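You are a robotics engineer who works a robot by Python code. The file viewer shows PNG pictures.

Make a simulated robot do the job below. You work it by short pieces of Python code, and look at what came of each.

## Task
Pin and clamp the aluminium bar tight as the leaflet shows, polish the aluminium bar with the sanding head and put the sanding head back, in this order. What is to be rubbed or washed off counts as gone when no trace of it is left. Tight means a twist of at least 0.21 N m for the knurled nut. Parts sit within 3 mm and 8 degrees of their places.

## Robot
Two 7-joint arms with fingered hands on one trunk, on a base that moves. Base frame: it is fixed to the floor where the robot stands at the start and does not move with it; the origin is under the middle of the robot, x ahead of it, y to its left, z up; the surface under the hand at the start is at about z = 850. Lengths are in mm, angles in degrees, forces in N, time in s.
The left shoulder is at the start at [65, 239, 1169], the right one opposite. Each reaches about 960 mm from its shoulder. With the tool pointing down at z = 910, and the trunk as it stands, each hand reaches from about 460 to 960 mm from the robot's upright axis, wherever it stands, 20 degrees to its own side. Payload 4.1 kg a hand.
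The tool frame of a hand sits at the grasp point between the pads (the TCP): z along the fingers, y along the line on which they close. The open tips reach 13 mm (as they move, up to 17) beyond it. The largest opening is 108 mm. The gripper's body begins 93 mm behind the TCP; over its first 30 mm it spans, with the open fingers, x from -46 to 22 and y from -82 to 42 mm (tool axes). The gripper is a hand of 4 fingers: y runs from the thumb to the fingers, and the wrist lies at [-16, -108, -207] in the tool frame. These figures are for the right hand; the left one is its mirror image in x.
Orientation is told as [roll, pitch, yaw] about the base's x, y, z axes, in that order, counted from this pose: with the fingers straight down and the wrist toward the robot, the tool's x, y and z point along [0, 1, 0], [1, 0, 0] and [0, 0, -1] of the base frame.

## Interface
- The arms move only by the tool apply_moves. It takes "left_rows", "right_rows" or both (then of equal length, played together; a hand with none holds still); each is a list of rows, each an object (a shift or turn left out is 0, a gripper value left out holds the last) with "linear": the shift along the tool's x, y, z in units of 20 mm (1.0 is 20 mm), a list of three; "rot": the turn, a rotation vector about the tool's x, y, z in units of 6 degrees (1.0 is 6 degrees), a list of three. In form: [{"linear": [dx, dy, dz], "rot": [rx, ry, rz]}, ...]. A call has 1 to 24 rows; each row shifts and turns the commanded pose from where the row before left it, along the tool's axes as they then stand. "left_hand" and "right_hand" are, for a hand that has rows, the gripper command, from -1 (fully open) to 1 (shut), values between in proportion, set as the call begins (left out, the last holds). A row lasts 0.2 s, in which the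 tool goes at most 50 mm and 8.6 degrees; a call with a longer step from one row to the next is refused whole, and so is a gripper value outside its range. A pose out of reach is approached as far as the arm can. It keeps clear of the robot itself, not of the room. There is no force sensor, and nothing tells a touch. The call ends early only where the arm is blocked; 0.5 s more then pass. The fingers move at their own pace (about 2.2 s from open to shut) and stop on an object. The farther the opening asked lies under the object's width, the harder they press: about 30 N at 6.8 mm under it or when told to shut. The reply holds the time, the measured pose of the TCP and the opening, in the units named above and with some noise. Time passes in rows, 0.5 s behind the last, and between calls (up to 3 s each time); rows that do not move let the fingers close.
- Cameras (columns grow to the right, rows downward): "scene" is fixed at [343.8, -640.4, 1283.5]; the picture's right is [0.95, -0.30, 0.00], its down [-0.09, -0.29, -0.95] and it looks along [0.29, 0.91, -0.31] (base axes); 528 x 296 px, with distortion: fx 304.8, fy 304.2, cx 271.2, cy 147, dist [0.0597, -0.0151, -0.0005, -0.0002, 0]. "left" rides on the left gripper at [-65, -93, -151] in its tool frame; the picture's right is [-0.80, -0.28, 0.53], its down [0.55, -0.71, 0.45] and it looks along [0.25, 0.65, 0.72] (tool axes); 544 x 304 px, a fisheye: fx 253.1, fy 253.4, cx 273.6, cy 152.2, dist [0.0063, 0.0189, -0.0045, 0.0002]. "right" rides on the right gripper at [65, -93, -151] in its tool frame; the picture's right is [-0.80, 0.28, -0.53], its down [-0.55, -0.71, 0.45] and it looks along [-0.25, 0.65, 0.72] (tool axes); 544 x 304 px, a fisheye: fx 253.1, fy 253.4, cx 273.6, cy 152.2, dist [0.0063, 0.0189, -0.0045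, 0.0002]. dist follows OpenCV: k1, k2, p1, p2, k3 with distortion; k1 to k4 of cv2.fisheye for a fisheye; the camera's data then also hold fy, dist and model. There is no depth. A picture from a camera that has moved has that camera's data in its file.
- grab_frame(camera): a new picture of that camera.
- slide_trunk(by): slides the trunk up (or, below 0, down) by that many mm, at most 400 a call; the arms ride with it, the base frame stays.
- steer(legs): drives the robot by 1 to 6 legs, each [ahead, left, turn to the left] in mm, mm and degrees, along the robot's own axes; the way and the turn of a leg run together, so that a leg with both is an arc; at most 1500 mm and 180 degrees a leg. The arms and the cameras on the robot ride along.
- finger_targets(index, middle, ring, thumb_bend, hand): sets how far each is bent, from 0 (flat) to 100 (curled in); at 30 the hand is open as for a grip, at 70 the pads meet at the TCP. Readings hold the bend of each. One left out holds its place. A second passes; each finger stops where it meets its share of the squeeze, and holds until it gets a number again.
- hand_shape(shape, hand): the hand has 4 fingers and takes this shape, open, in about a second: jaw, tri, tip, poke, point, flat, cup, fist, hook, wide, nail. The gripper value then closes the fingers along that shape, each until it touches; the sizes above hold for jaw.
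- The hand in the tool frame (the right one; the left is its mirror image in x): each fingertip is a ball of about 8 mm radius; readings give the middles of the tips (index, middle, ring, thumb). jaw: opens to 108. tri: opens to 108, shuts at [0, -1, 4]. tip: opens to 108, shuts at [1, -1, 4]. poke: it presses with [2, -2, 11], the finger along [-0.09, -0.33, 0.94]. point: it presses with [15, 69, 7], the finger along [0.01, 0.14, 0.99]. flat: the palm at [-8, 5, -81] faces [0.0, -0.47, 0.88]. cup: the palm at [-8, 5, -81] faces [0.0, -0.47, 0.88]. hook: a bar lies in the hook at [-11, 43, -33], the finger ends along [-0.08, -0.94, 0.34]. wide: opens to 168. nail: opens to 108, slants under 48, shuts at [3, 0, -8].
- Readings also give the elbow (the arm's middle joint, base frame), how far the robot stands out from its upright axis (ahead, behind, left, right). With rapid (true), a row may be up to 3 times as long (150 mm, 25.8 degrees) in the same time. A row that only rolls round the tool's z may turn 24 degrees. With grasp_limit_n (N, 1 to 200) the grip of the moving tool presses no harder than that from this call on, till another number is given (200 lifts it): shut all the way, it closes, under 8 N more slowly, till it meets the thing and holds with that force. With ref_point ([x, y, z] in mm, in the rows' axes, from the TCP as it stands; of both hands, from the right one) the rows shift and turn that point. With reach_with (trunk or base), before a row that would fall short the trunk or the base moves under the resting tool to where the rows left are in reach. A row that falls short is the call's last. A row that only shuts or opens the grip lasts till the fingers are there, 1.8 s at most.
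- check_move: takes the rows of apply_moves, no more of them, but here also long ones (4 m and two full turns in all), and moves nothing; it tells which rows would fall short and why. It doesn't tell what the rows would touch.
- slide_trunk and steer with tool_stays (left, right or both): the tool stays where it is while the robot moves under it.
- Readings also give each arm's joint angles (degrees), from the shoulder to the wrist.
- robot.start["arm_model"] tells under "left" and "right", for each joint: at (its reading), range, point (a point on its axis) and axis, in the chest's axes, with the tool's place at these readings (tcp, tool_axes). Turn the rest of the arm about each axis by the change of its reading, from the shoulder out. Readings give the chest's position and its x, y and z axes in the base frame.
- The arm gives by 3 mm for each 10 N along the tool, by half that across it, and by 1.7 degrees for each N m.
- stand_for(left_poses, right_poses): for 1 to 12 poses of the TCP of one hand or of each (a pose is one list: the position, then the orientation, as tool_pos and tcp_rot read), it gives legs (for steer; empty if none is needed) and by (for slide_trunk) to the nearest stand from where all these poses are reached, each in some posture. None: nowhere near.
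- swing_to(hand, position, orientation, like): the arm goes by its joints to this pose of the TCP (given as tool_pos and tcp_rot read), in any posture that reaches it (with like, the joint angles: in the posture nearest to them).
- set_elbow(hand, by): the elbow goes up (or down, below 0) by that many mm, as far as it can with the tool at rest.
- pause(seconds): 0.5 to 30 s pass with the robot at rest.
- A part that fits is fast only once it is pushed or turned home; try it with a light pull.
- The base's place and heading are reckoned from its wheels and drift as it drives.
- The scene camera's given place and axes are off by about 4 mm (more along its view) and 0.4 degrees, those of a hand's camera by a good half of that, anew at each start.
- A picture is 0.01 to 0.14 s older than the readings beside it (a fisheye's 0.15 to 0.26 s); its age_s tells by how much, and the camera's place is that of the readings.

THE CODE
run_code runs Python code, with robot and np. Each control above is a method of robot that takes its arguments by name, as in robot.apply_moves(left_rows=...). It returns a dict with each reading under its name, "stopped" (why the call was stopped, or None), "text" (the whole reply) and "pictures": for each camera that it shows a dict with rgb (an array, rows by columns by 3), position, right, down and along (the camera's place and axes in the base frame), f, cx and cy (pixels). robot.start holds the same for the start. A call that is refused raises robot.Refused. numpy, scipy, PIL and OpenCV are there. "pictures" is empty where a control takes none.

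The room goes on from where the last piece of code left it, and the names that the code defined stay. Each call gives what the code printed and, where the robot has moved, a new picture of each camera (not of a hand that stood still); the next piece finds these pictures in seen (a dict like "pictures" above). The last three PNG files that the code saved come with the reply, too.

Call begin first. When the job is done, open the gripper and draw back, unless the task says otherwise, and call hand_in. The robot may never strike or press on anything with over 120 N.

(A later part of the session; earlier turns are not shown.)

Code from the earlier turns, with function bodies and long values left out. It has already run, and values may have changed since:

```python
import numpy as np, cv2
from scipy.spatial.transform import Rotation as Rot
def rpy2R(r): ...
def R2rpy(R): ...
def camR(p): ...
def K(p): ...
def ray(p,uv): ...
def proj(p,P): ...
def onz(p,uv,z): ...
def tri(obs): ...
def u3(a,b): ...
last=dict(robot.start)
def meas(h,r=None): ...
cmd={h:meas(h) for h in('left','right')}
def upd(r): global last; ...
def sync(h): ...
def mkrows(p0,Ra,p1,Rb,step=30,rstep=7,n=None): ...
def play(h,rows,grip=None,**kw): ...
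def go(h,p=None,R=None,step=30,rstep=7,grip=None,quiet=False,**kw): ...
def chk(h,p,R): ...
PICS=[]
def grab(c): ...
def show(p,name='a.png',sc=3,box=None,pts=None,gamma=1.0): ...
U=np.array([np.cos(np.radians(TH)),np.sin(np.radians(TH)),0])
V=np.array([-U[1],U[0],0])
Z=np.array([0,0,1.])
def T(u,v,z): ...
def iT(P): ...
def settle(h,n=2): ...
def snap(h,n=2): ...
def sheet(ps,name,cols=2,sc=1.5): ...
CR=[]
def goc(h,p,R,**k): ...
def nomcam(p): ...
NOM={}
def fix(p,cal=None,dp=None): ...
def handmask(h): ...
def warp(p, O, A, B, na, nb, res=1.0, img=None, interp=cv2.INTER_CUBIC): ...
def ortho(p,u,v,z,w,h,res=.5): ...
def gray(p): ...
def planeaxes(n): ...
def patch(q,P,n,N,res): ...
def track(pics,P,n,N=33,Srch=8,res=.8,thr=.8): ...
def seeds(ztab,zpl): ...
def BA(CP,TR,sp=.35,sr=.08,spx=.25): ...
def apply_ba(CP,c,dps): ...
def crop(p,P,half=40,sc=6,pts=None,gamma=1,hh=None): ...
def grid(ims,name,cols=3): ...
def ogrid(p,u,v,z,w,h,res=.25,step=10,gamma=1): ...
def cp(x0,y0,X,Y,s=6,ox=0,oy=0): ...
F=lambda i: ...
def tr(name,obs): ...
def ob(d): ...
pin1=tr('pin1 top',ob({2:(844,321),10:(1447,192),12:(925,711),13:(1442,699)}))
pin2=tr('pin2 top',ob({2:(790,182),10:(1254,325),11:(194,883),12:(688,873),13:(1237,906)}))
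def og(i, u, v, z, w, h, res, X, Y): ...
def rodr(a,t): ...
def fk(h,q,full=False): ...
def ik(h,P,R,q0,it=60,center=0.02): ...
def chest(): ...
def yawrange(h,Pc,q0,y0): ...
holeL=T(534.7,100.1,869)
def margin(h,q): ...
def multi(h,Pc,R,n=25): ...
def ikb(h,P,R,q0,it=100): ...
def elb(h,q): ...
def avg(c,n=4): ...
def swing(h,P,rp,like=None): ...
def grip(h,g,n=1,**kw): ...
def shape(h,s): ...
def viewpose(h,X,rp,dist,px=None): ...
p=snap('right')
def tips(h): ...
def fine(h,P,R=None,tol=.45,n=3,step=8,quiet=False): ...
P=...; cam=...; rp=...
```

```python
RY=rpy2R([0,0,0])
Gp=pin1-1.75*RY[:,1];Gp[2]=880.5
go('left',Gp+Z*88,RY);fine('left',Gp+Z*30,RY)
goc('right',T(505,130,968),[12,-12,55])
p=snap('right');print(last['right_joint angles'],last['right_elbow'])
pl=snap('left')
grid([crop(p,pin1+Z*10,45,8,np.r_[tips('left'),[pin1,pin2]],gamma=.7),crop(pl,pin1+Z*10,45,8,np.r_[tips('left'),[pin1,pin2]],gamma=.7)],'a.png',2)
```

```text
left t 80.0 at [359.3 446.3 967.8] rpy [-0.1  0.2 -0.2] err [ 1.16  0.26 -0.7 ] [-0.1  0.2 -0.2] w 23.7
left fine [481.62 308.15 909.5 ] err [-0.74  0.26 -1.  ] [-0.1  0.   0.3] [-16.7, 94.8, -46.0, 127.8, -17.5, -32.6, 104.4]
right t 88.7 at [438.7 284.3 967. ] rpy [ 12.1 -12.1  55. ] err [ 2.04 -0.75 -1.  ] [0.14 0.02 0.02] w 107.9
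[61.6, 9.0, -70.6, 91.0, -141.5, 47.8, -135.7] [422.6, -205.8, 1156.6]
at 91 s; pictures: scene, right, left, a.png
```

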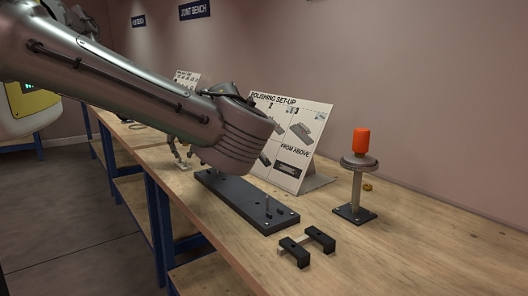

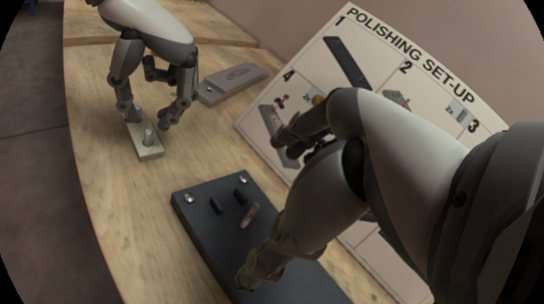

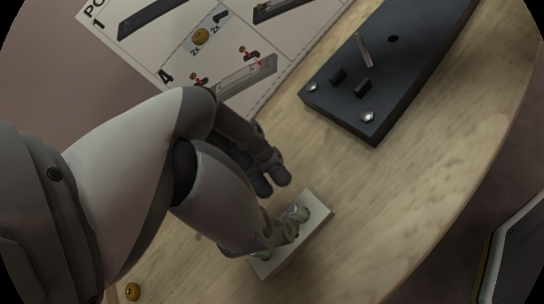

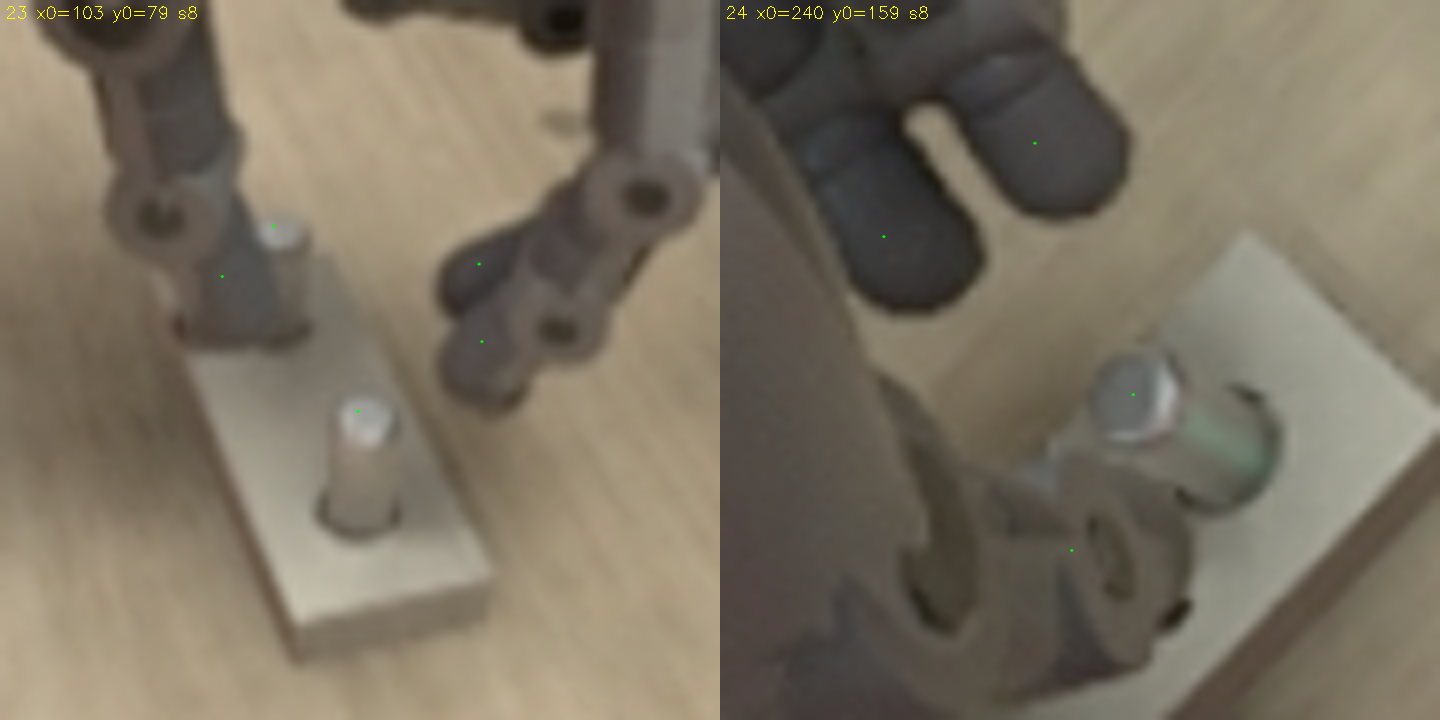

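```python
A=[]
for i in range(8):
    upd(robot.pause(seconds=0.5));A.append(last['left_tool_pos']+last['left_tcp_rot']+last['right_tool_pos']+last['right_tcp_rot']+last['chest position'])
print(np.array(A));print('target',Gp+Z*30)
for p in PICS:
    if p['cam']!='scene':
        t,R=nomcam(p);print(p['id'],p['cam'],t-NOM[p['cam']][0],np.degrees(Rot.from_matrix(R@NOM[p['cam']][1].T).as_rotvec()),p.get('dp',''))
```

```text
[[ 357.3  446.5  909.6   -0.1    0.     0.3  438.7  284.7  966.8   12.1  -12.1   55.     3.5    3.6 1331.1]
 [ 357.3  446.5  909.6   -0.1    0.     0.3  438.7  284.7  966.8   12.1  -12.1   55.     3.5    3.6 1331.1]
 [ 357.3  446.5  909.6   -0.1    0.     0.3  438.7  284.7  966.8   12.1  -12.1   55.     3.5    3.6 1331.1]
 [ 357.3  446.5  909.6   -0.1    0.     0.3  438.7  284.7  966.8   12.1  -12.1   55.     3.5    3.6 1331.1]
 [ 357.3  446.5  909.6   -0.1    0.     0.3  438.7  284.7  966.8   12.1  -12.1   55.     3.5    3.6 1331.1]
 [ 357.3  446.5  909.6   -0.1    0.     0.3  438.7  284.7  966.8   12.1  -12.1   55.     3.5    3.6 1331.1]
 [ 357.3  446.5  909.6   -0.1    0.     0.3  438.7  284.7  966.8   12.1  -12.1   55.     3.5    3.6 1331.1]
 [ 357.3  446.5  909.6   -0.1    0.     0.3  438.7  284.7  966.8   12.1  -12.1   55.     3.5    3.6 1331.1]]
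target [358.14 446.04 910.5 ]
0 right [ 0.41  0.57 -0.49] [ 0.04 -0.09  0.04] 
1 right [-1.11 -0.22  0.31] [-0.12  0.08  0.02] 
2 right [-0.88  0.27  0.31] [-0.04 -0.09  0.08] [-0.24  0.37  0.12 -0.07  0.02 -0.04]
3 right [ 0.28 -0.02 -0.49] [-0.05 -0.09  0.01] [ 0.24  0.15 -0.09  0.   -0.07  0.01]
4 right [ 0.01 -0.12 -0.53] [-0.    0.12 -0.03] [-0.04 -0.21 -0.37  0.04  0.06 -0.01]
5 right [-0.31  0.83  0.08] [-0.04 -0.1   0.06] [ 0.14 -0.47  0.29 -0.01  0.02 -0.  ]
6 right [ 0.47 -0.92  0.25] [0.04 0.1  0.03] [-0.62 -0.14 -0.46 -0.02  0.07  0.02]
7 right [ 0.56  0.61 -0.33] [ 0.13  0.08 -0.  ] [ 0.28  0.58 -0.2   0.03  0.06 -0.06]
8 right [0.97 1.11 0.12] [-0.07  0.14 -0.06] [ 0.2   0.2  -0.47  0.07 -0.04 -0.01]
9 right [ 0.01  0.23 -1.6 ] [ 0.05 -0.17 -0.09] [-0.02 -0.55  1.24 -0.04 -0.09  0.09]
10 left [-1.59 -0.48  0.08] [ 0.08 -0.09  0.01] [ 0.03 -1.17 -0.28 -0.1   0.03 -0.02]
11 left [ 0.81 -0.76 -0.42] [ 0.04  0.   -0.03] [-0.26  0.2  -0.   -0.03  0.02 -0.01]
12 left [ 0.48 -0.62  1.01] [-0.15 -0.02 -0.08] [ 0.22  0.42 -0.31  0.02 -0.06  0.03]
13 left [ 0.27 -0.41 -1.16] [-0.06  0.05 -0.01] [ 0.45  0.18  0.27  0.03 -0.01 -0.04]
14 left [-0.53 -1.82 -0.44] [-0.02  0.06 -0.01] [-0.42 -0.03  0.21 -0.06 -0.02  0.07]
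15 left [ 1.2   1.04 -0.34] [ 0.1  -0.    0.11] [ 0.04  0.48  0.05  0.12  0.05 -0.05]
17 right [0.09 1.42 0.31] [ 0.04 -0.05 -0.02] 
18 left [-0.04 -0.76 -1.14] [ 0.13 -0.01  0.02] 
19 left [-0.58 -0.73  0.48] [-0.05 -0.1  -0.05] 
20 left [-0.58 -0.73  0.48] [-0.05 -0.11 -0.05] 
21 left [-0.68 -0.71  0.48] [-0.05 -0.1  -0.05] 
22 right [-0.56 -0.16  1.57] [ 0.1  -0.03  0.16] 
23 right [-0.35 -0.27 -0.27] [ 0.09  0.11 -0.08] 
24 left [ 0.93 -0.84  0.61] [-0.02 -0.23  0.11]
at 95 s; pictures: scene
```

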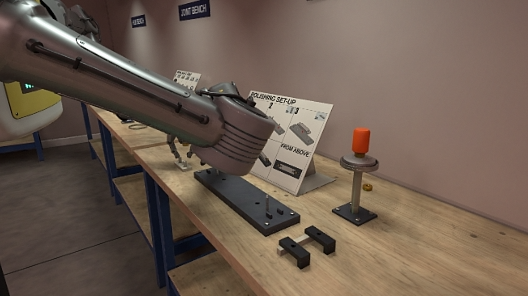

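```python
def snap(h,wait=.5):
    if wait: upd(robot.pause(seconds=wait))
    p=grab(h);tp,R=p['tool'];p['tool_last']=p['tool']
    t,Rc=NOM[h];R2=camR(p)@Rc.T;R2=Rot.from_matrix(R2).as_matrix()
    Rm=Rot.from_matrix(np.array([R,R2])).mean().as_matrix()
    p['tool']=((tp+p['position']-Rm@t)/2,Rm);p['shape']=last[h+'_shape'];p['w']=last[h+'_gripper_width']
    p['tips']={a:tips(a) for a in('left','right')};p['poses']={a:meas(a) for a in('left','right')}
    return p
def rel(h,d=(0,0,0),dyaw=0,**k):
    P,R=cmd[h];return go(h,P+np.array(d,float),Rot.from_euler('z',dyaw,degrees=True).as_matrix()@R,**k)
def uvz(du=0,dv=0,dz=0): return du*U+dv*V+dz*Z
def trim(h,gain=.6):
    # shift my idea of the commanded pose toward the reading
    P,R=cmd[h];pm,Rm=meas(h)
    cmd[h]=(P+gain*(pm-P),Rot.from_rotvec(gain*Rot.from_matrix(Rm@R.T).as_rotvec()).as_matrix()@R)
trim('left');go('left',Gp+Z*14,RY,step=8);go('left',Gp,RY,step=5)
p=snap('right');pl=snap('left',0);print(pl['tool'][0]-Gp)
grid([crop(p,pin1,45,8,np.r_[tips('left'),[pin1,pin2]],gamma=.7),crop(pl,pin1,45,8,np.r_[tips('left'),[pin1,pin2]],gamma=.7)],'a.png',2)
```

```text
left t 95.8 at [358.4 445.4 893.1] rpy [-0.1  0.  -0.3] err [ 0.26 -0.64 -1.4 ] [-0.1  0.  -0.3] w 23.7
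left t 97.0 at [356.7 445.2 880.4] rpy [ 0.2  0.  -0.3] err [-1.44 -0.84 -0.1 ] [ 0.2 -0.  -0.3] w 23.7
[-1.24  0.16 -0.2 ]
at 98 s; pictures: scene, left, a.png
```

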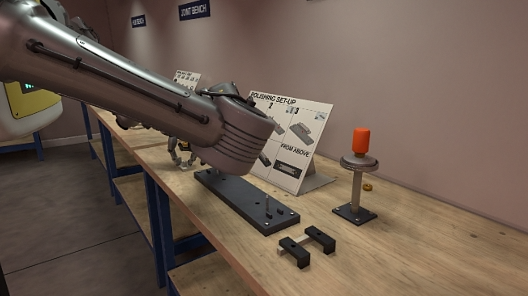

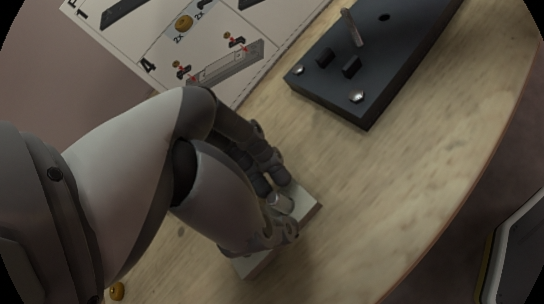

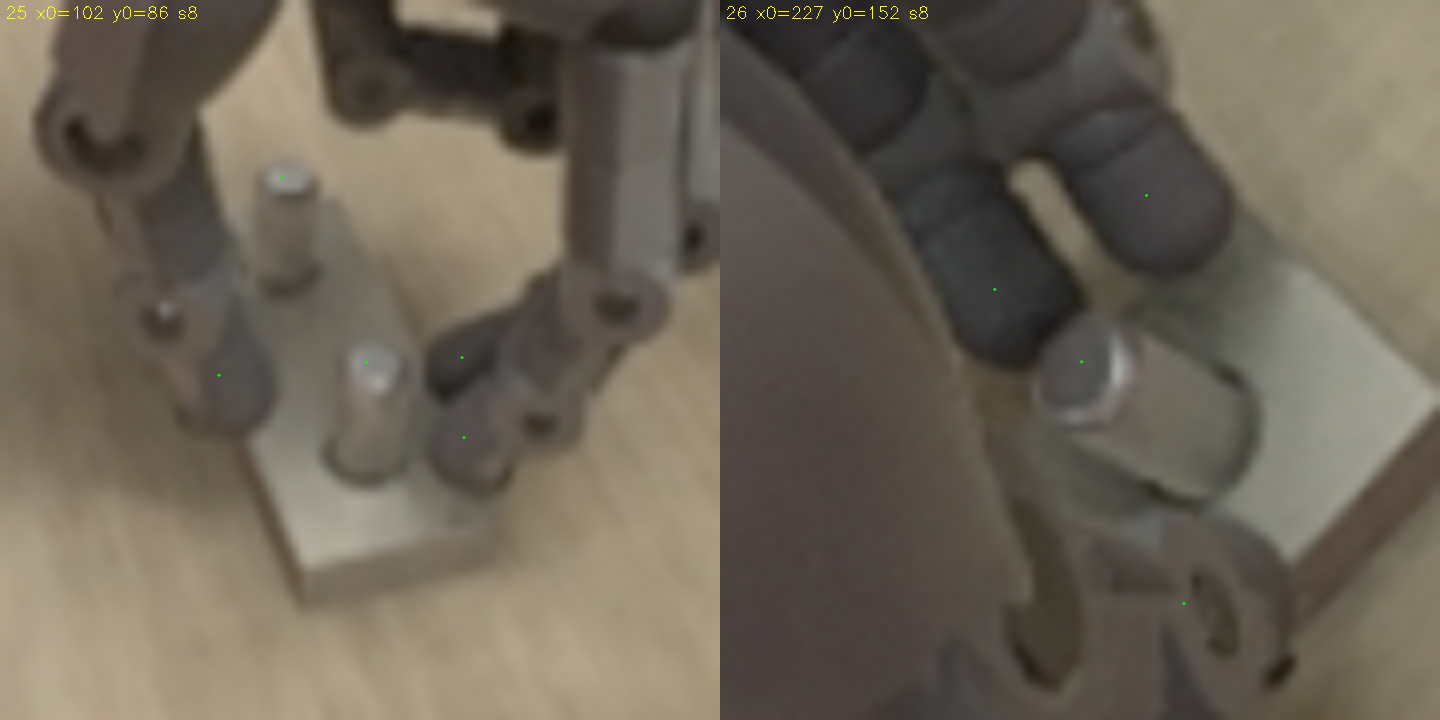

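```python
rel('left',(1.0,0,0))
grip('left',1,grasp_limit_n=8);grip('left',1,n=3)
p=snap('right');pl=snap('left',0)
a=[crop(p,pin1,45,8,np.r_[tips('left'),[pin1,pin2]],gamma=.7),crop(pl,pin1,45,8,np.r_[tips('left'),[pin1,pin2]],gamma=.7)]
grid(a,'a.png',2)
```

```text
left t 98.1 at [358.9 445.8 880.3] rpy [ 0.2  0.  -0.3] err [-0.24 -0.24 -0.2 ] [ 0.2 -0.  -0.3] w 23.7
left g 1 w 3.3 bend [70.0, 68.0, 95.0, 68.0] tips [[-8.8, 7.0, 3.9], [9.2, 11.7, 3.9], [27.1, -8.4, -60.6], [-1.7, -11.0, 2.8]] pos [358.9, 445.8, 880.3]
left g 1 w 3.6 bend [70.0, 68.0, 100.0, 68.0] tips [[-8.8, 7.0, 3.9], [9.1, 9.2, 3.9], [27.1, -5.6, -69.6], [-1.3, -10.3, 3.6]] pos [358.9, 445.9, 880.2]
at 101 s; pictures: scene, left, a.png
```

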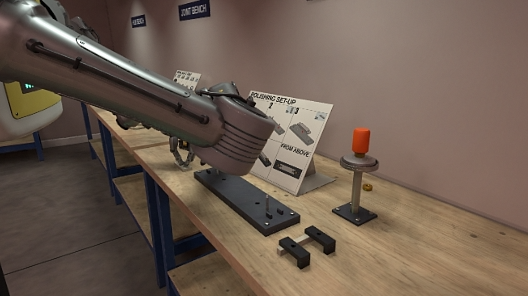

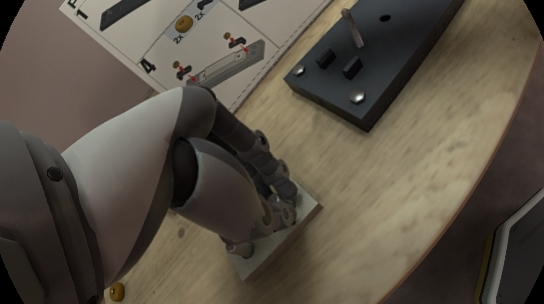

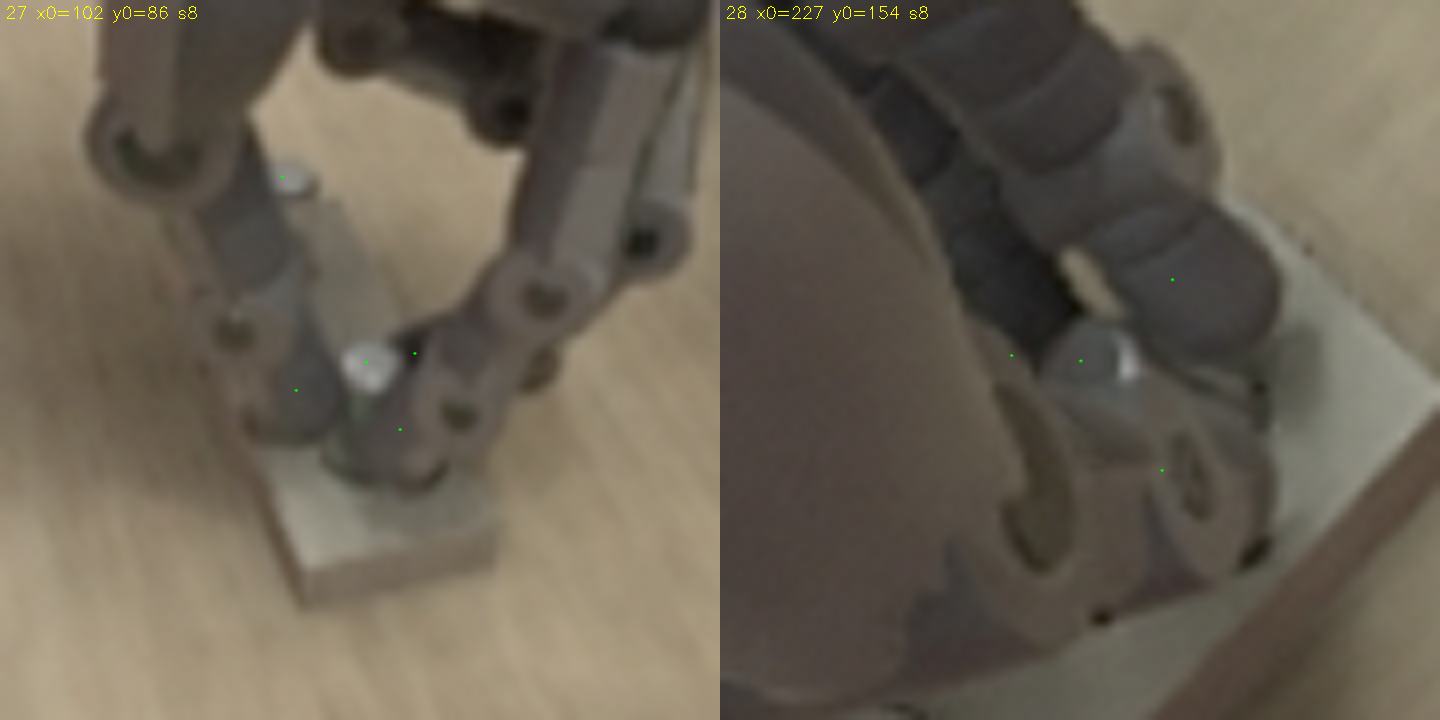

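```python
rel('left',(0,0,12),step=3);rel('left',(0,0,18),step=6)
p=snap('right');pl=snap('left',0);print(last['left_fingertips'])
a=[crop(p,pin1+10*Z,45,8,np.r_[tips('left'),[pin1,pin2]],gamma=.7),crop(pl,pin1+20*Z,45,8,np.r_[tips('left'),[pin1,pin2]],gamma=.7)]
grid(a,'a.png',2)
```

```text
left t 102.3 at [359.8 445.1 893.1] rpy [ 0.2  0.  -0.3] err [ 0.66 -0.94  0.6 ] [ 0.2 -0.  -0.3] w 2.4
left t 103.4 at [358.9 444.4 910.6] rpy [ 0.2  0.  -0.3] err [-0.24 -1.64  0.1 ] [ 0.2 -0.  -0.3] w 4.3
[[-8.8, 7.0, 3.9], [8.8, 10.0, 3.9], [27.1, -3.8, -70.5], [-1.2, -10.5, 3.6]]
at 104 s; pictures: scene, left, a.png
```

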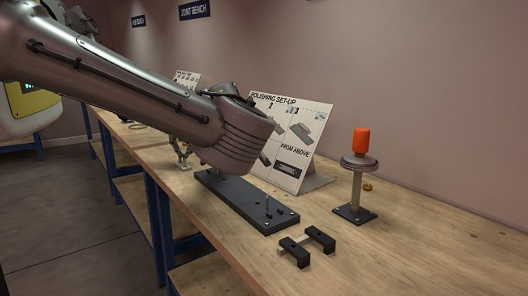

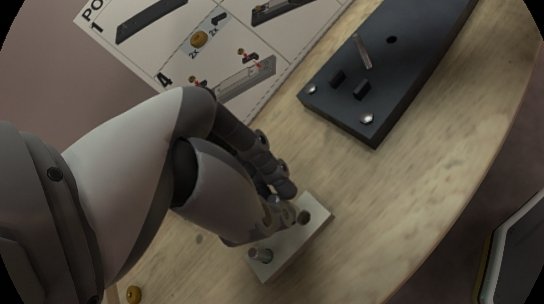

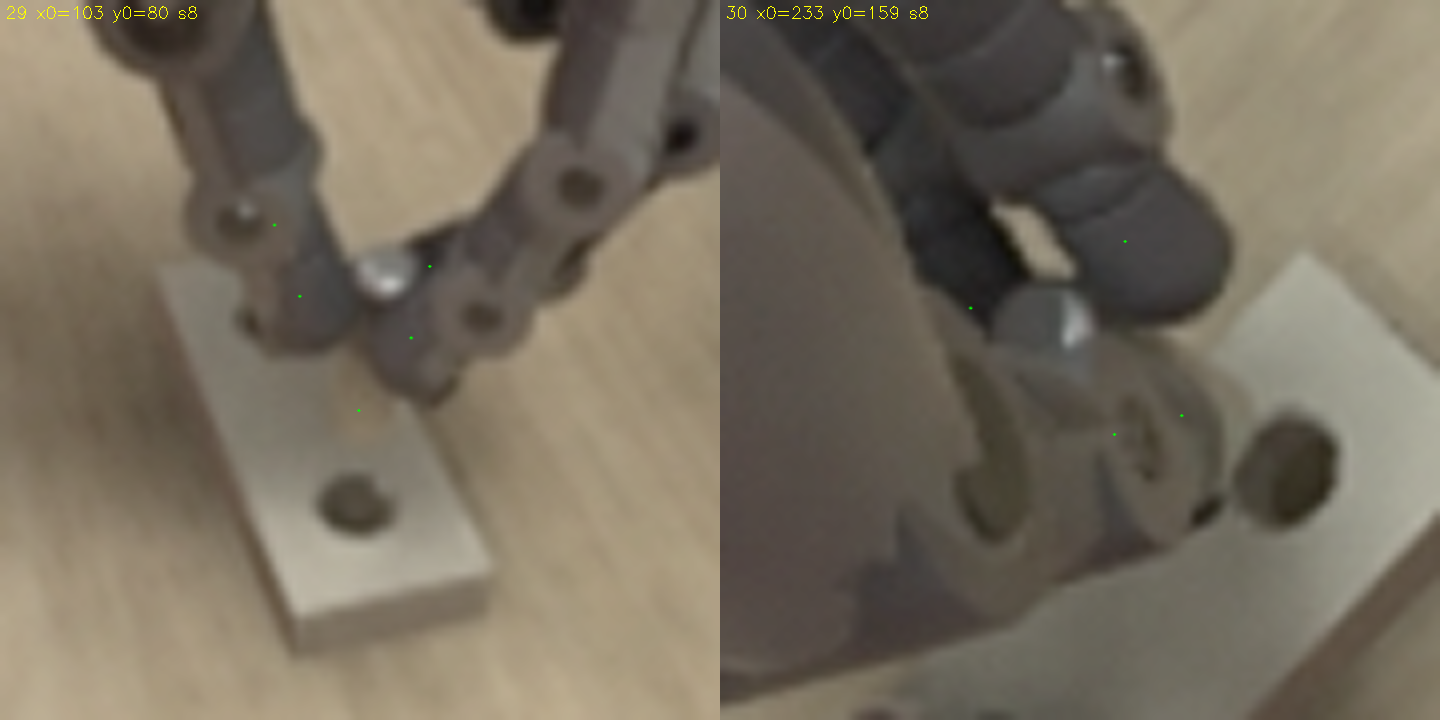

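```python
rel('right',(0,0,20));goc('right',T(545,-40,965),[15,-15,55])
rel('left',(0,0,60))
pin_t=np.array([0.6,1.0,0])   # pin axis in the tool frame
Hp=holeL-RY@pin_t;Hp[2]=970
go('left',Hp,RY,step=20);trim('left');Hp[2]=915;go('left',Hp,RY,step=15)
print(last['left_joint angles'],last['left_fingertips'])
p=snap('right');pl=snap('left',0)
def axis(P,z0,z1,n=5): return np.array([[P[0],P[1],z] for z in np.linspace(z0,z1,n)])
grid([crop(p,holeL+25*Z,45,8,axis(holeL,869,919,6),gamma=.6),crop(pl,holeL+25*Z,45,8,axis(holeL,869,919,6),gamma=.6)],'a.png',2)
```

```text
right t 104.6 at [438.2 283.3 986.8] rpy [ 12.1 -12.   55. ] err [ 1.54 -1.75 -1.2 ] [0.06 0.08 0.02] w 107.9
right t 106.5 at [529.2 136.5 965.4] rpy [ 14.8 -14.8  54.8] err [ 0.15 -0.35  0.4 ] [-0.27 -0.04 -0.25] w 107.9
left t 107.5 at [359.3 444.1 968.7] rpy [ 0.2  0.  -0.3] err [ 0.16 -1.94 -1.8 ] [ 0.2 -0.  -0.3] w 3.2
left t 110.2 at [473.9 264.  971.1] rpy [ 0.3  0.1 -0.3] err [ 0.52 -1.65  1.1 ] [ 0.3  0.1 -0.3] w 3.7
left t 111.5 at [470.7 267.5 914.5] rpy [ 0.2  0.  -0.3] err [-2.68  1.85 -0.5 ] [ 0.2 -0.  -0.3] w 3.6
[16.8, 63.2, -58.9, 133.5, 6.8, -71.1, 77.9] [[-8.3, 6.1, 4.1], [8.4, 9.6, 3.4], [27.1, -3.8, -70.5], [-0.3, -9.8, 2.9]]
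at 112 s; pictures: scene, right, left, a.png
```

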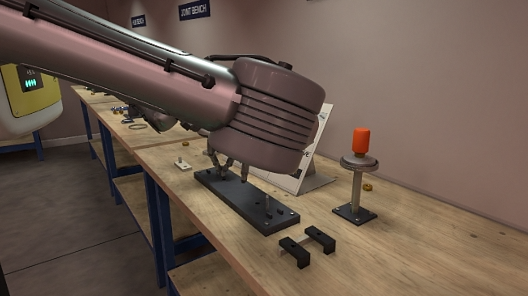

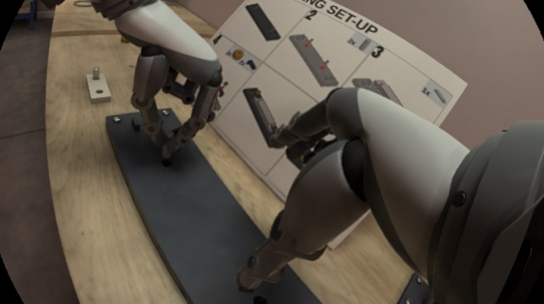

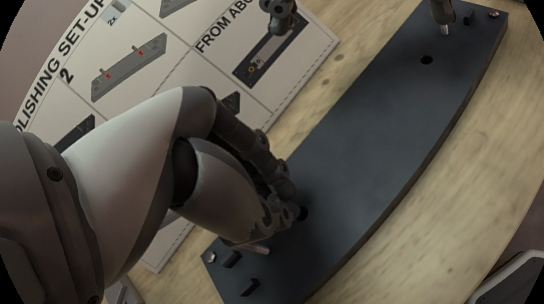

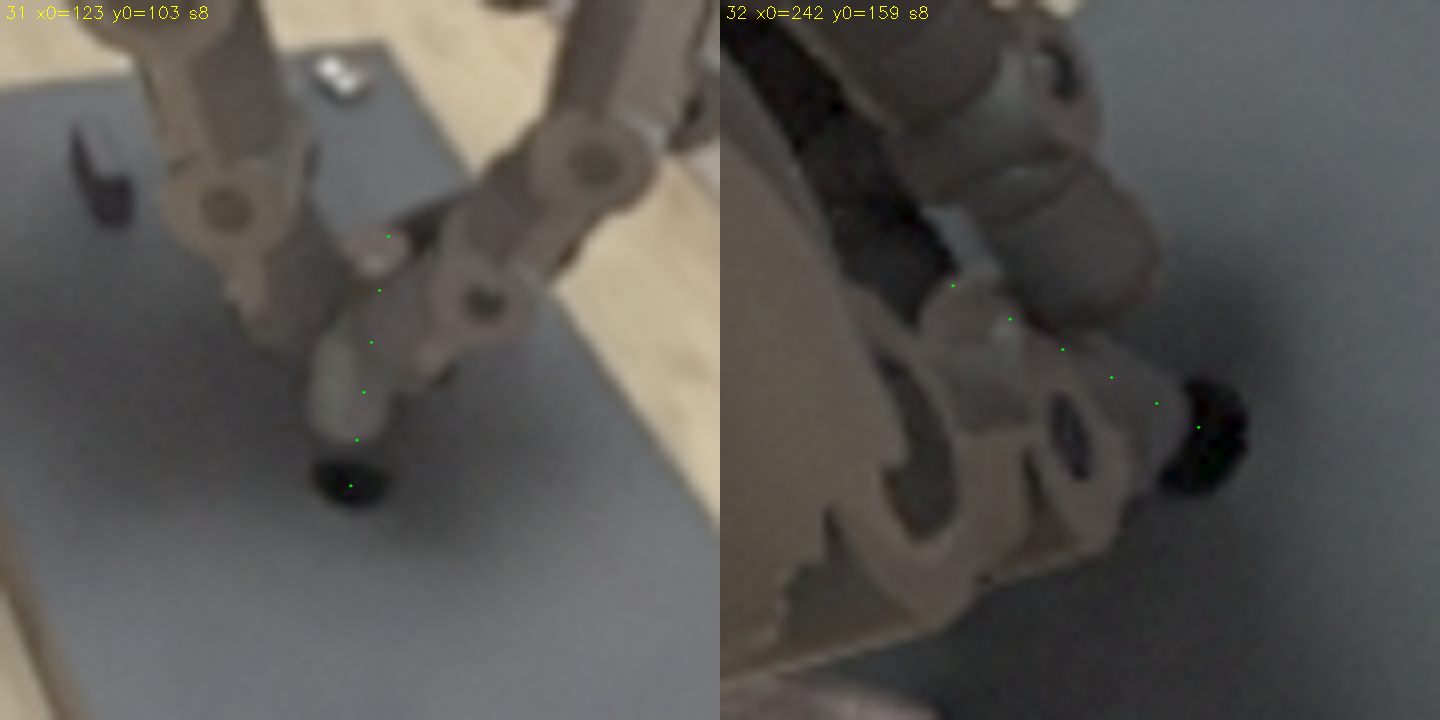

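```python
def circ(C,r,n=24,ax=Z):
    a,b=planeaxes(np.array(ax,float));t=np.linspace(0,2*np.pi,n,endpoint=False)
    return np.array(C)+r*(np.cos(t)[:,None]*a+np.sin(t)[:,None]*b)
def at(P,z): return np.array([P[0],P[1],z])
def savg(h,n=3):
    p=snap(h);ims=[p['rgb']]+[robot.grab_frame(camera=h)['pictures'][h]['rgb'] for i in range(n-1)]
    p['rgb']=np.mean(ims,0).round().astype(np.uint8);return p
trim('left',.8);Hp[2]=905;go('left',Hp,RY,step=5)
p=savg('right');pl=savg('left');print(pl['tool'][0]-Hp)
zt=pl['tool'][0][2]+1.8
pts=np.r_[circ(holeL,6.5),circ(at(holeL,zt),4.5,12),circ(at(holeL,zt-30.5),6)]
grid([crop(p,holeL+18*Z,30,12,pts,gamma=.55),crop(pl,holeL+18*Z,30,12,pts,gamma=.55),crop(p,holeL+18*Z,30,12,None,gamma=.55),crop(pl,holeL+18*Z,30,12,None,gamma=.55)],'a.png',2)
```

```text
left t 113.1 at [474.1 264.2 905.6] rpy [-0.5  0.2  0.2] err [ 0.72 -1.45  0.6 ] [-0.5  0.2  0.2] w 4.4
[ 0.92 -0.97  0.47]
at 114 s; pictures: scene, left, a.png
```

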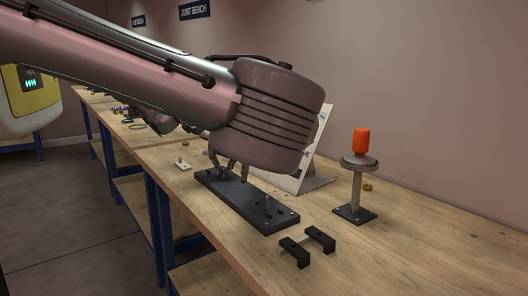

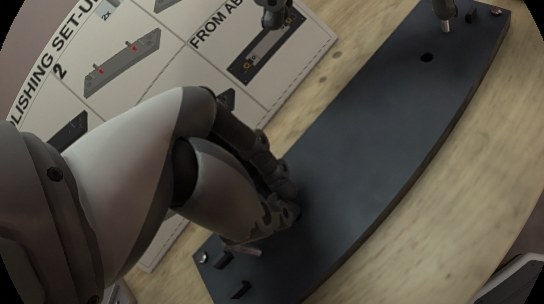

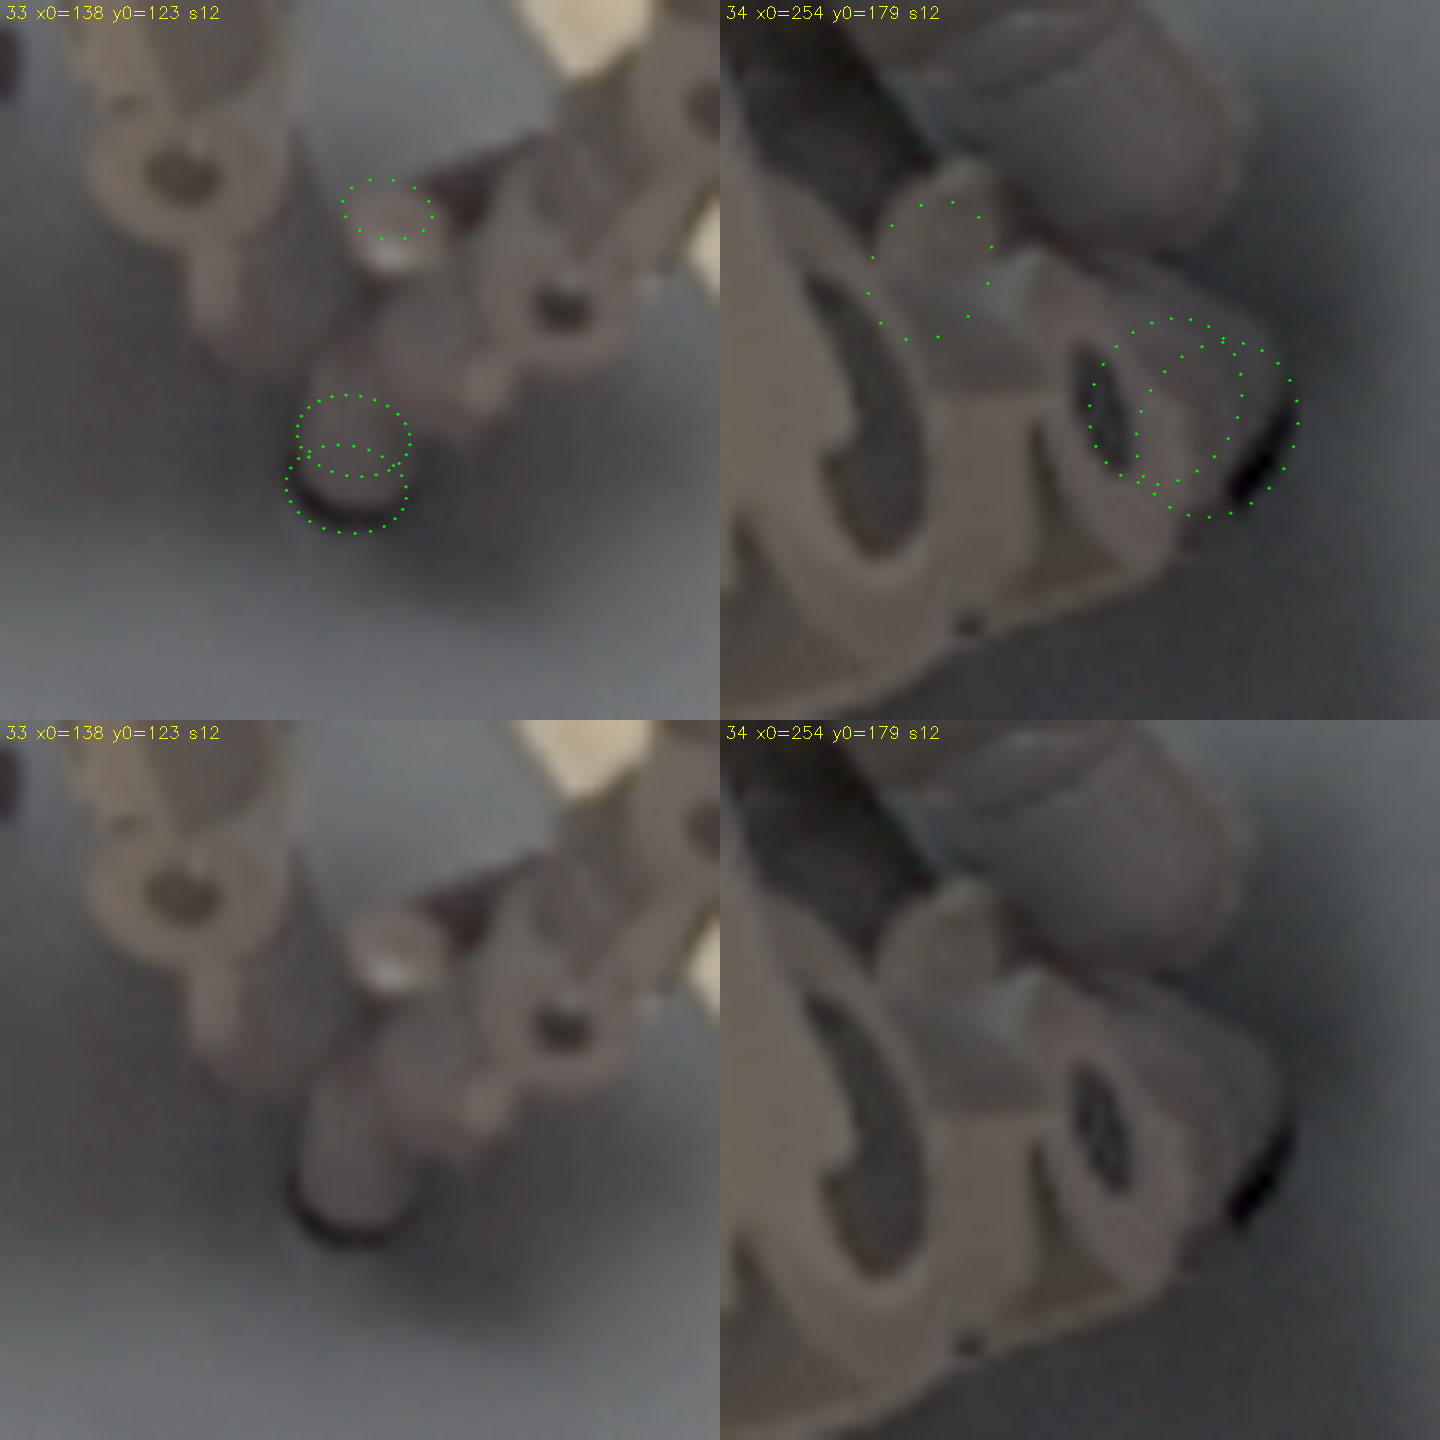

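```python
def pinview(H,L=31.5,dz=1.8):
    p=savg('right',2);pl=savg('left',2);print('tool',pl['tool'][0],'rel hole',pl['tool'][0]-H,last['left_fingertips'])
    zt=pl['tool'][0][2]+dz
    pts=np.r_[circ(H,6.5),circ(at(H,zt),4.5,12),circ(at(H,zt-L+1.5),6)]
    grid([crop(p,H+15*Z,30,12,pts,gamma=.55),crop(pl,H+15*Z,30,12,pts,gamma=.55),crop(p,H+15*Z,30,12,None,gamma=.55),crop(pl,H+15*Z,30,12,None,gamma=.55)],'a.png',2)
rel('left',(.3,2.5,-1));pinview(holeL)
```

```text
left t 114.9 at [475.1 266.9 904.3] rpy [-0.5  0.2  0.2] err [ 1.42 -1.25  0.3 ] [-0.5  0.2  0.2] w 3.1
tool [474.78 266.63 904.14] rel hole [ 0.4   0.38 35.14] [[-8.3, 6.1, 4.1], [9.0, 10.3, 3.7], [27.1, -3.8, -70.5], [-0.3, -9.8, 2.9]]
at 116 s; pictures: scene, a.png
```

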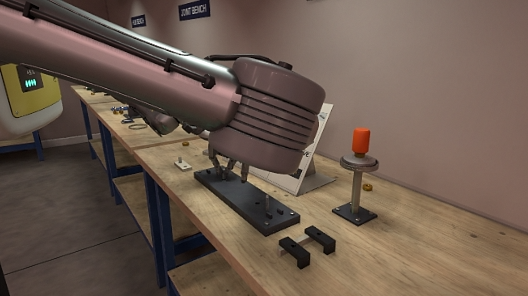

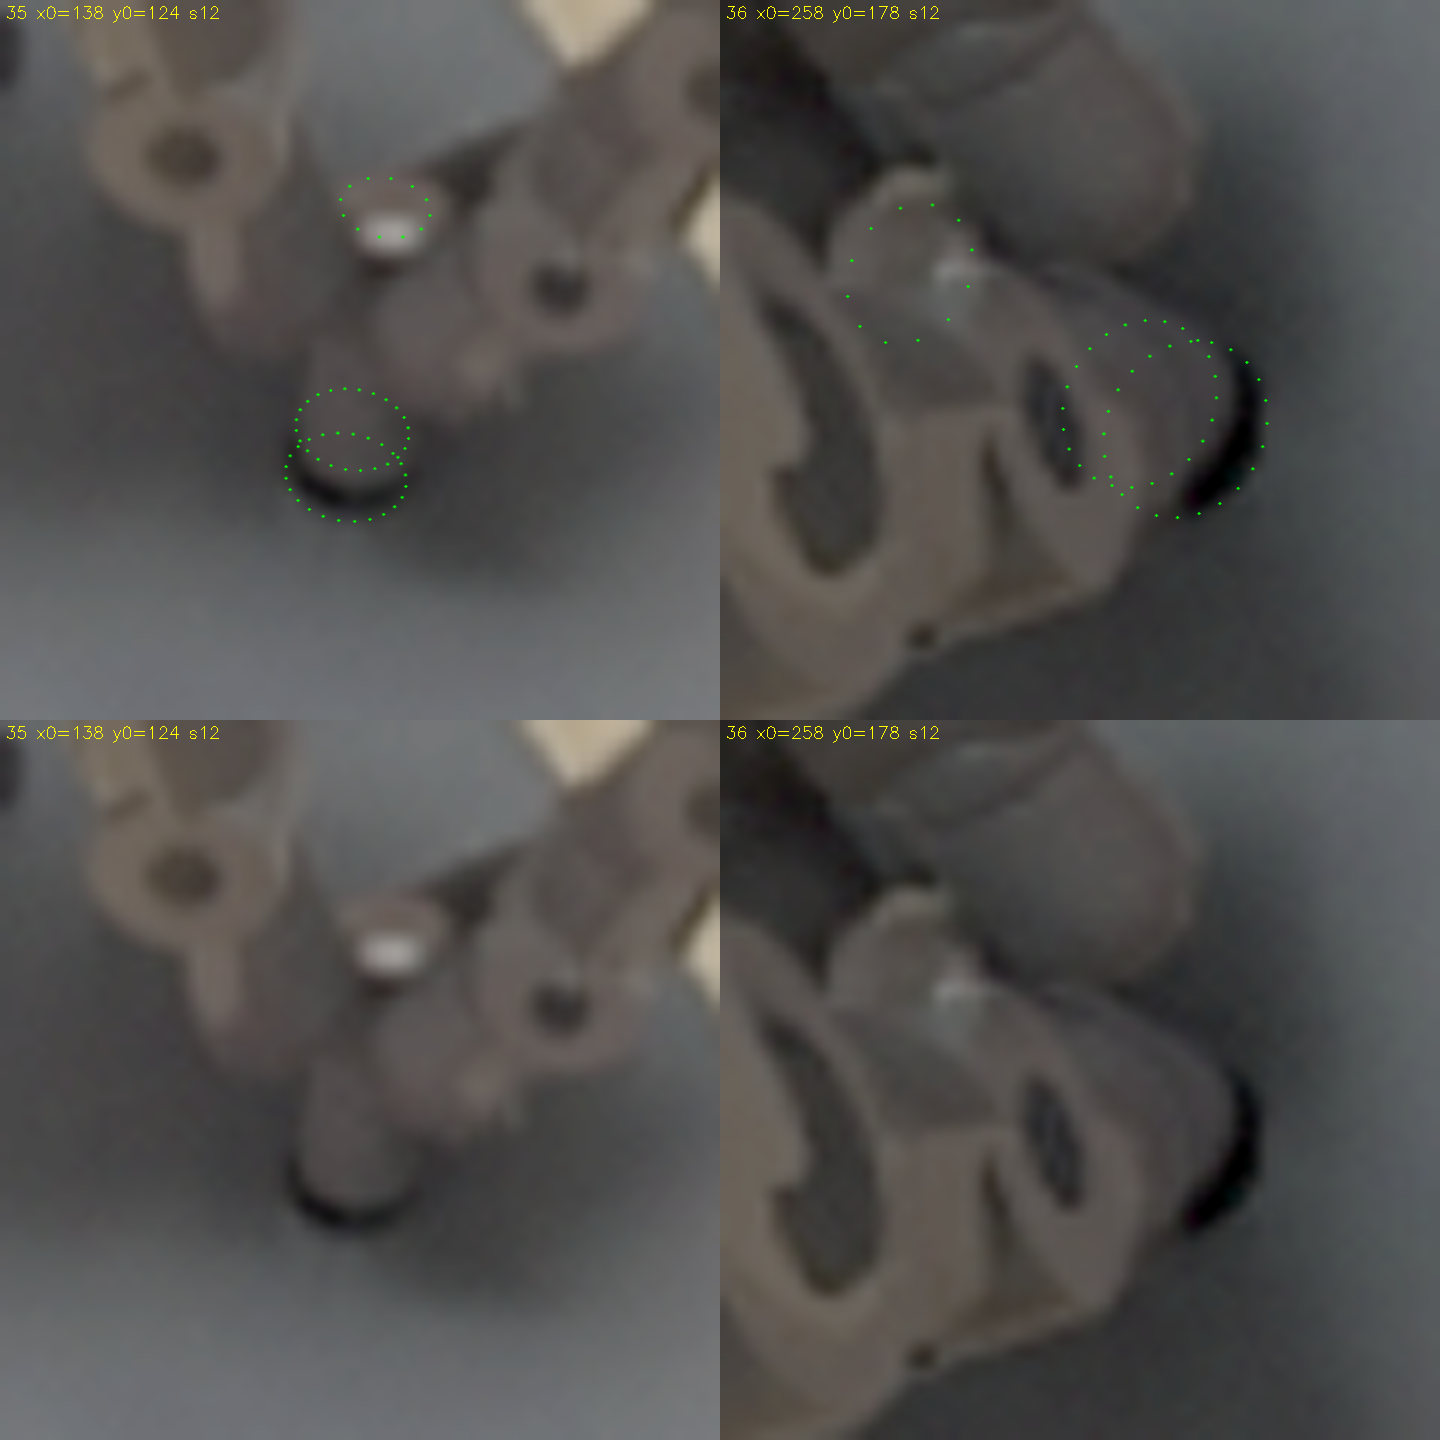

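```python
rel('left',(-.3,.6,-1));rel('left',(0,0,-9),step=1.5);pinview(holeL)
```

```text
left t 116.6 at [474.7 267.9 903.1] rpy [-0.6  0.2  0.2] err [ 1.32 -0.85  0.1 ] [-0.6  0.2  0.2] w 3.7
left t 118.3 at [475.4 267.5 894. ] rpy [-0.5  0.2  0.2] err [ 2.02 -1.25  0.  ] [-0.5  0.2  0.2] w 3.5
tool [475.28 267.5  893.95] rel hole [ 0.9   1.26 24.95] [[-9.4, 5.8, 4.1], [9.0, 9.6, 4.6], [27.1, -3.8, -70.5], [-0.3, -9.8, 2.9]]
at 119 s; pictures: scene, left, a.png
```

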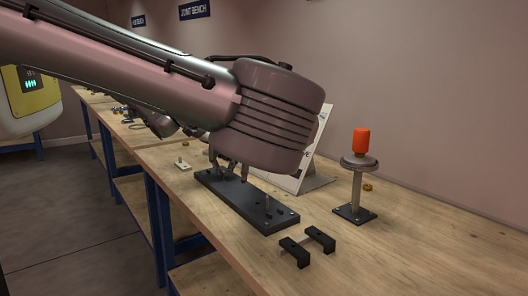

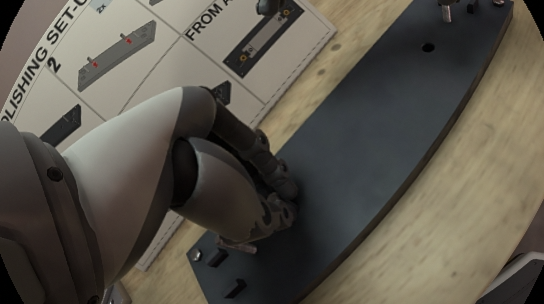

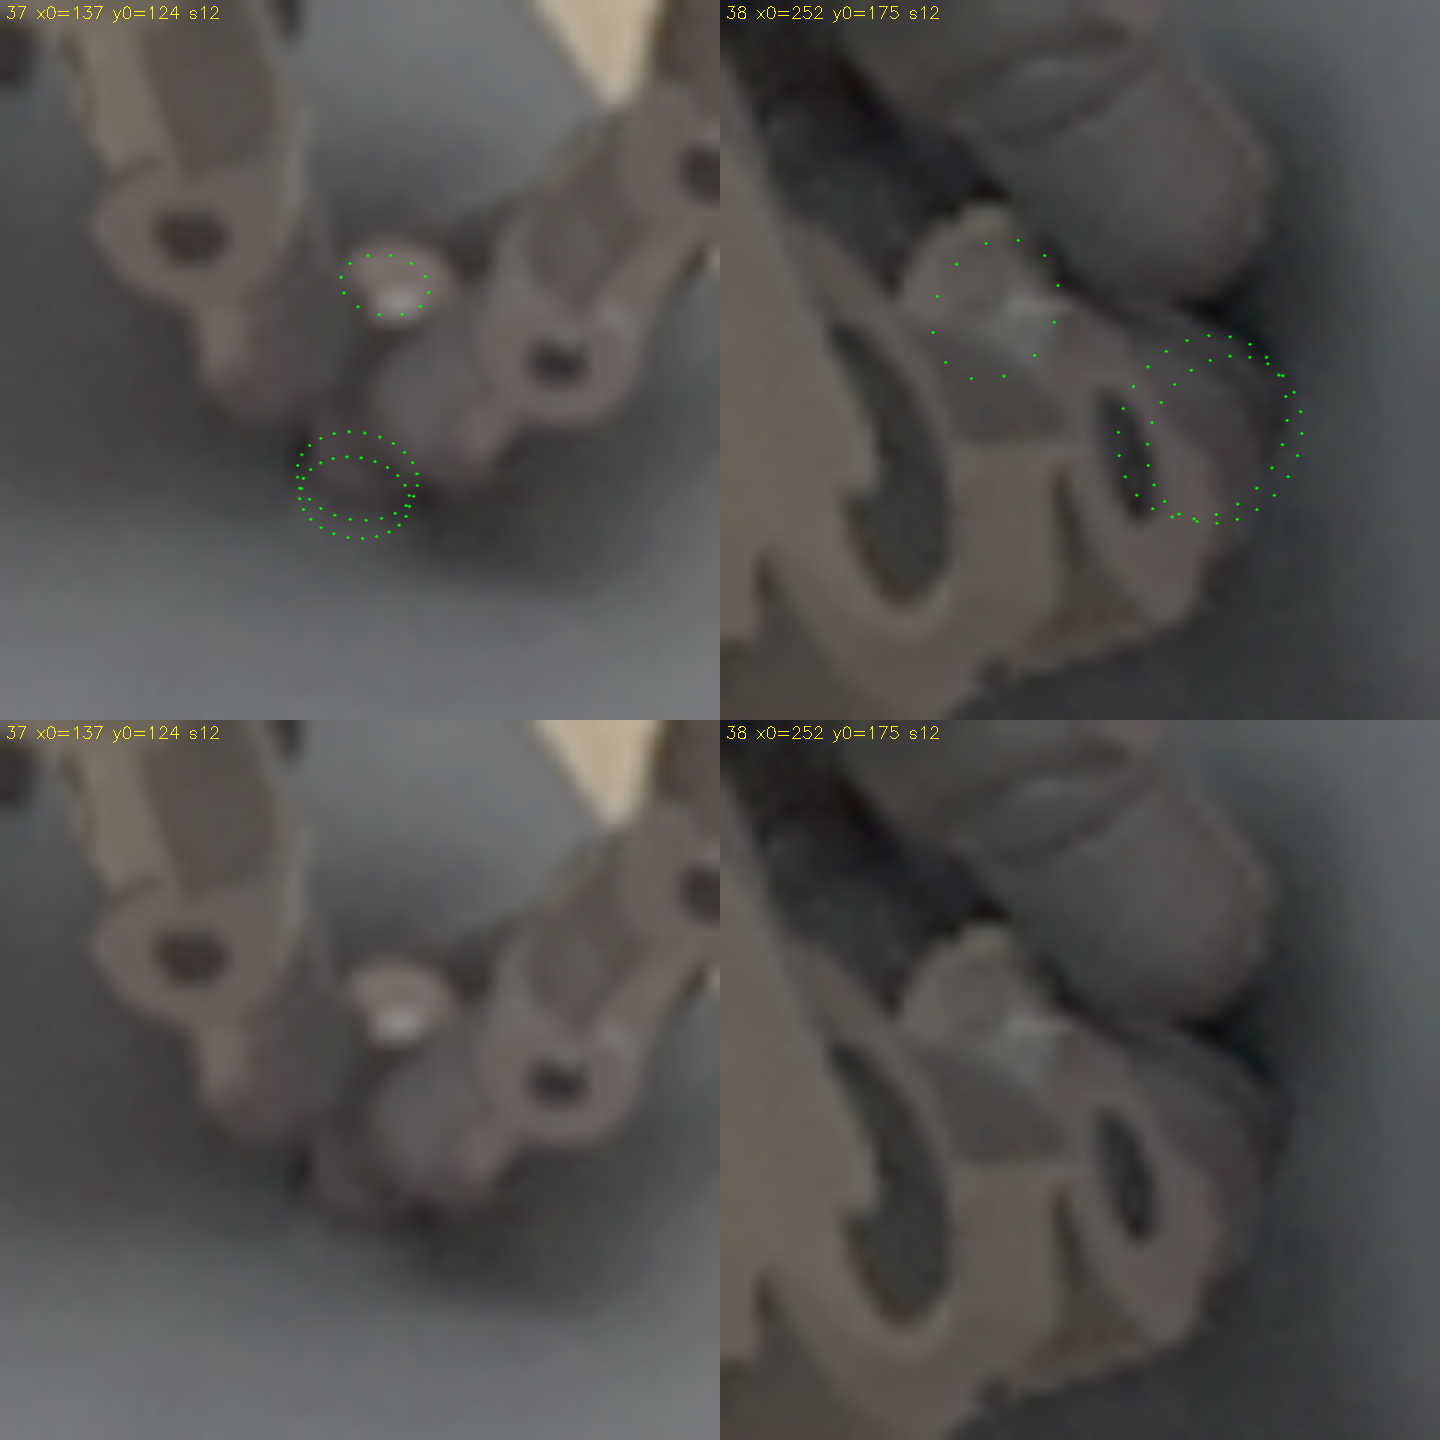

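```python
rel('left',(-1,0,-2),step=1.5);rel('left',(0,0,-4),step=1.5);rel('left',(0,0,-3.5),step=1.5);pinview(holeL)
```

```text
left t 120.2 at [474.1 267.5 892.5] rpy [-0.5  0.2  0.2] err [ 1.72 -1.25  0.5 ] [-0.5  0.2  0.2] w 3.1
left t 121.3 at [473.1 267.  888.2] rpy [-0.5  0.2  0.2] err [ 0.72 -1.75  0.2 ] [-0.5  0.2  0.2] w 3.1
left t 122.4 at [475.6 267.6 886. ] rpy [-0.5  0.1  0.2] err [ 3.22 -1.15  1.5 ] [-0.5  0.1  0.2] w 2.9
tool [473.98 267.3  886.  ] rel hole [-0.4   1.05 17.  ] [[-9.0, 6.0, 4.5], [9.5, 8.9, 3.7], [27.1, -3.8, -70.5], [-0.3, -9.8, 2.9]]
at 123 s; pictures: scene, left, a.png
```

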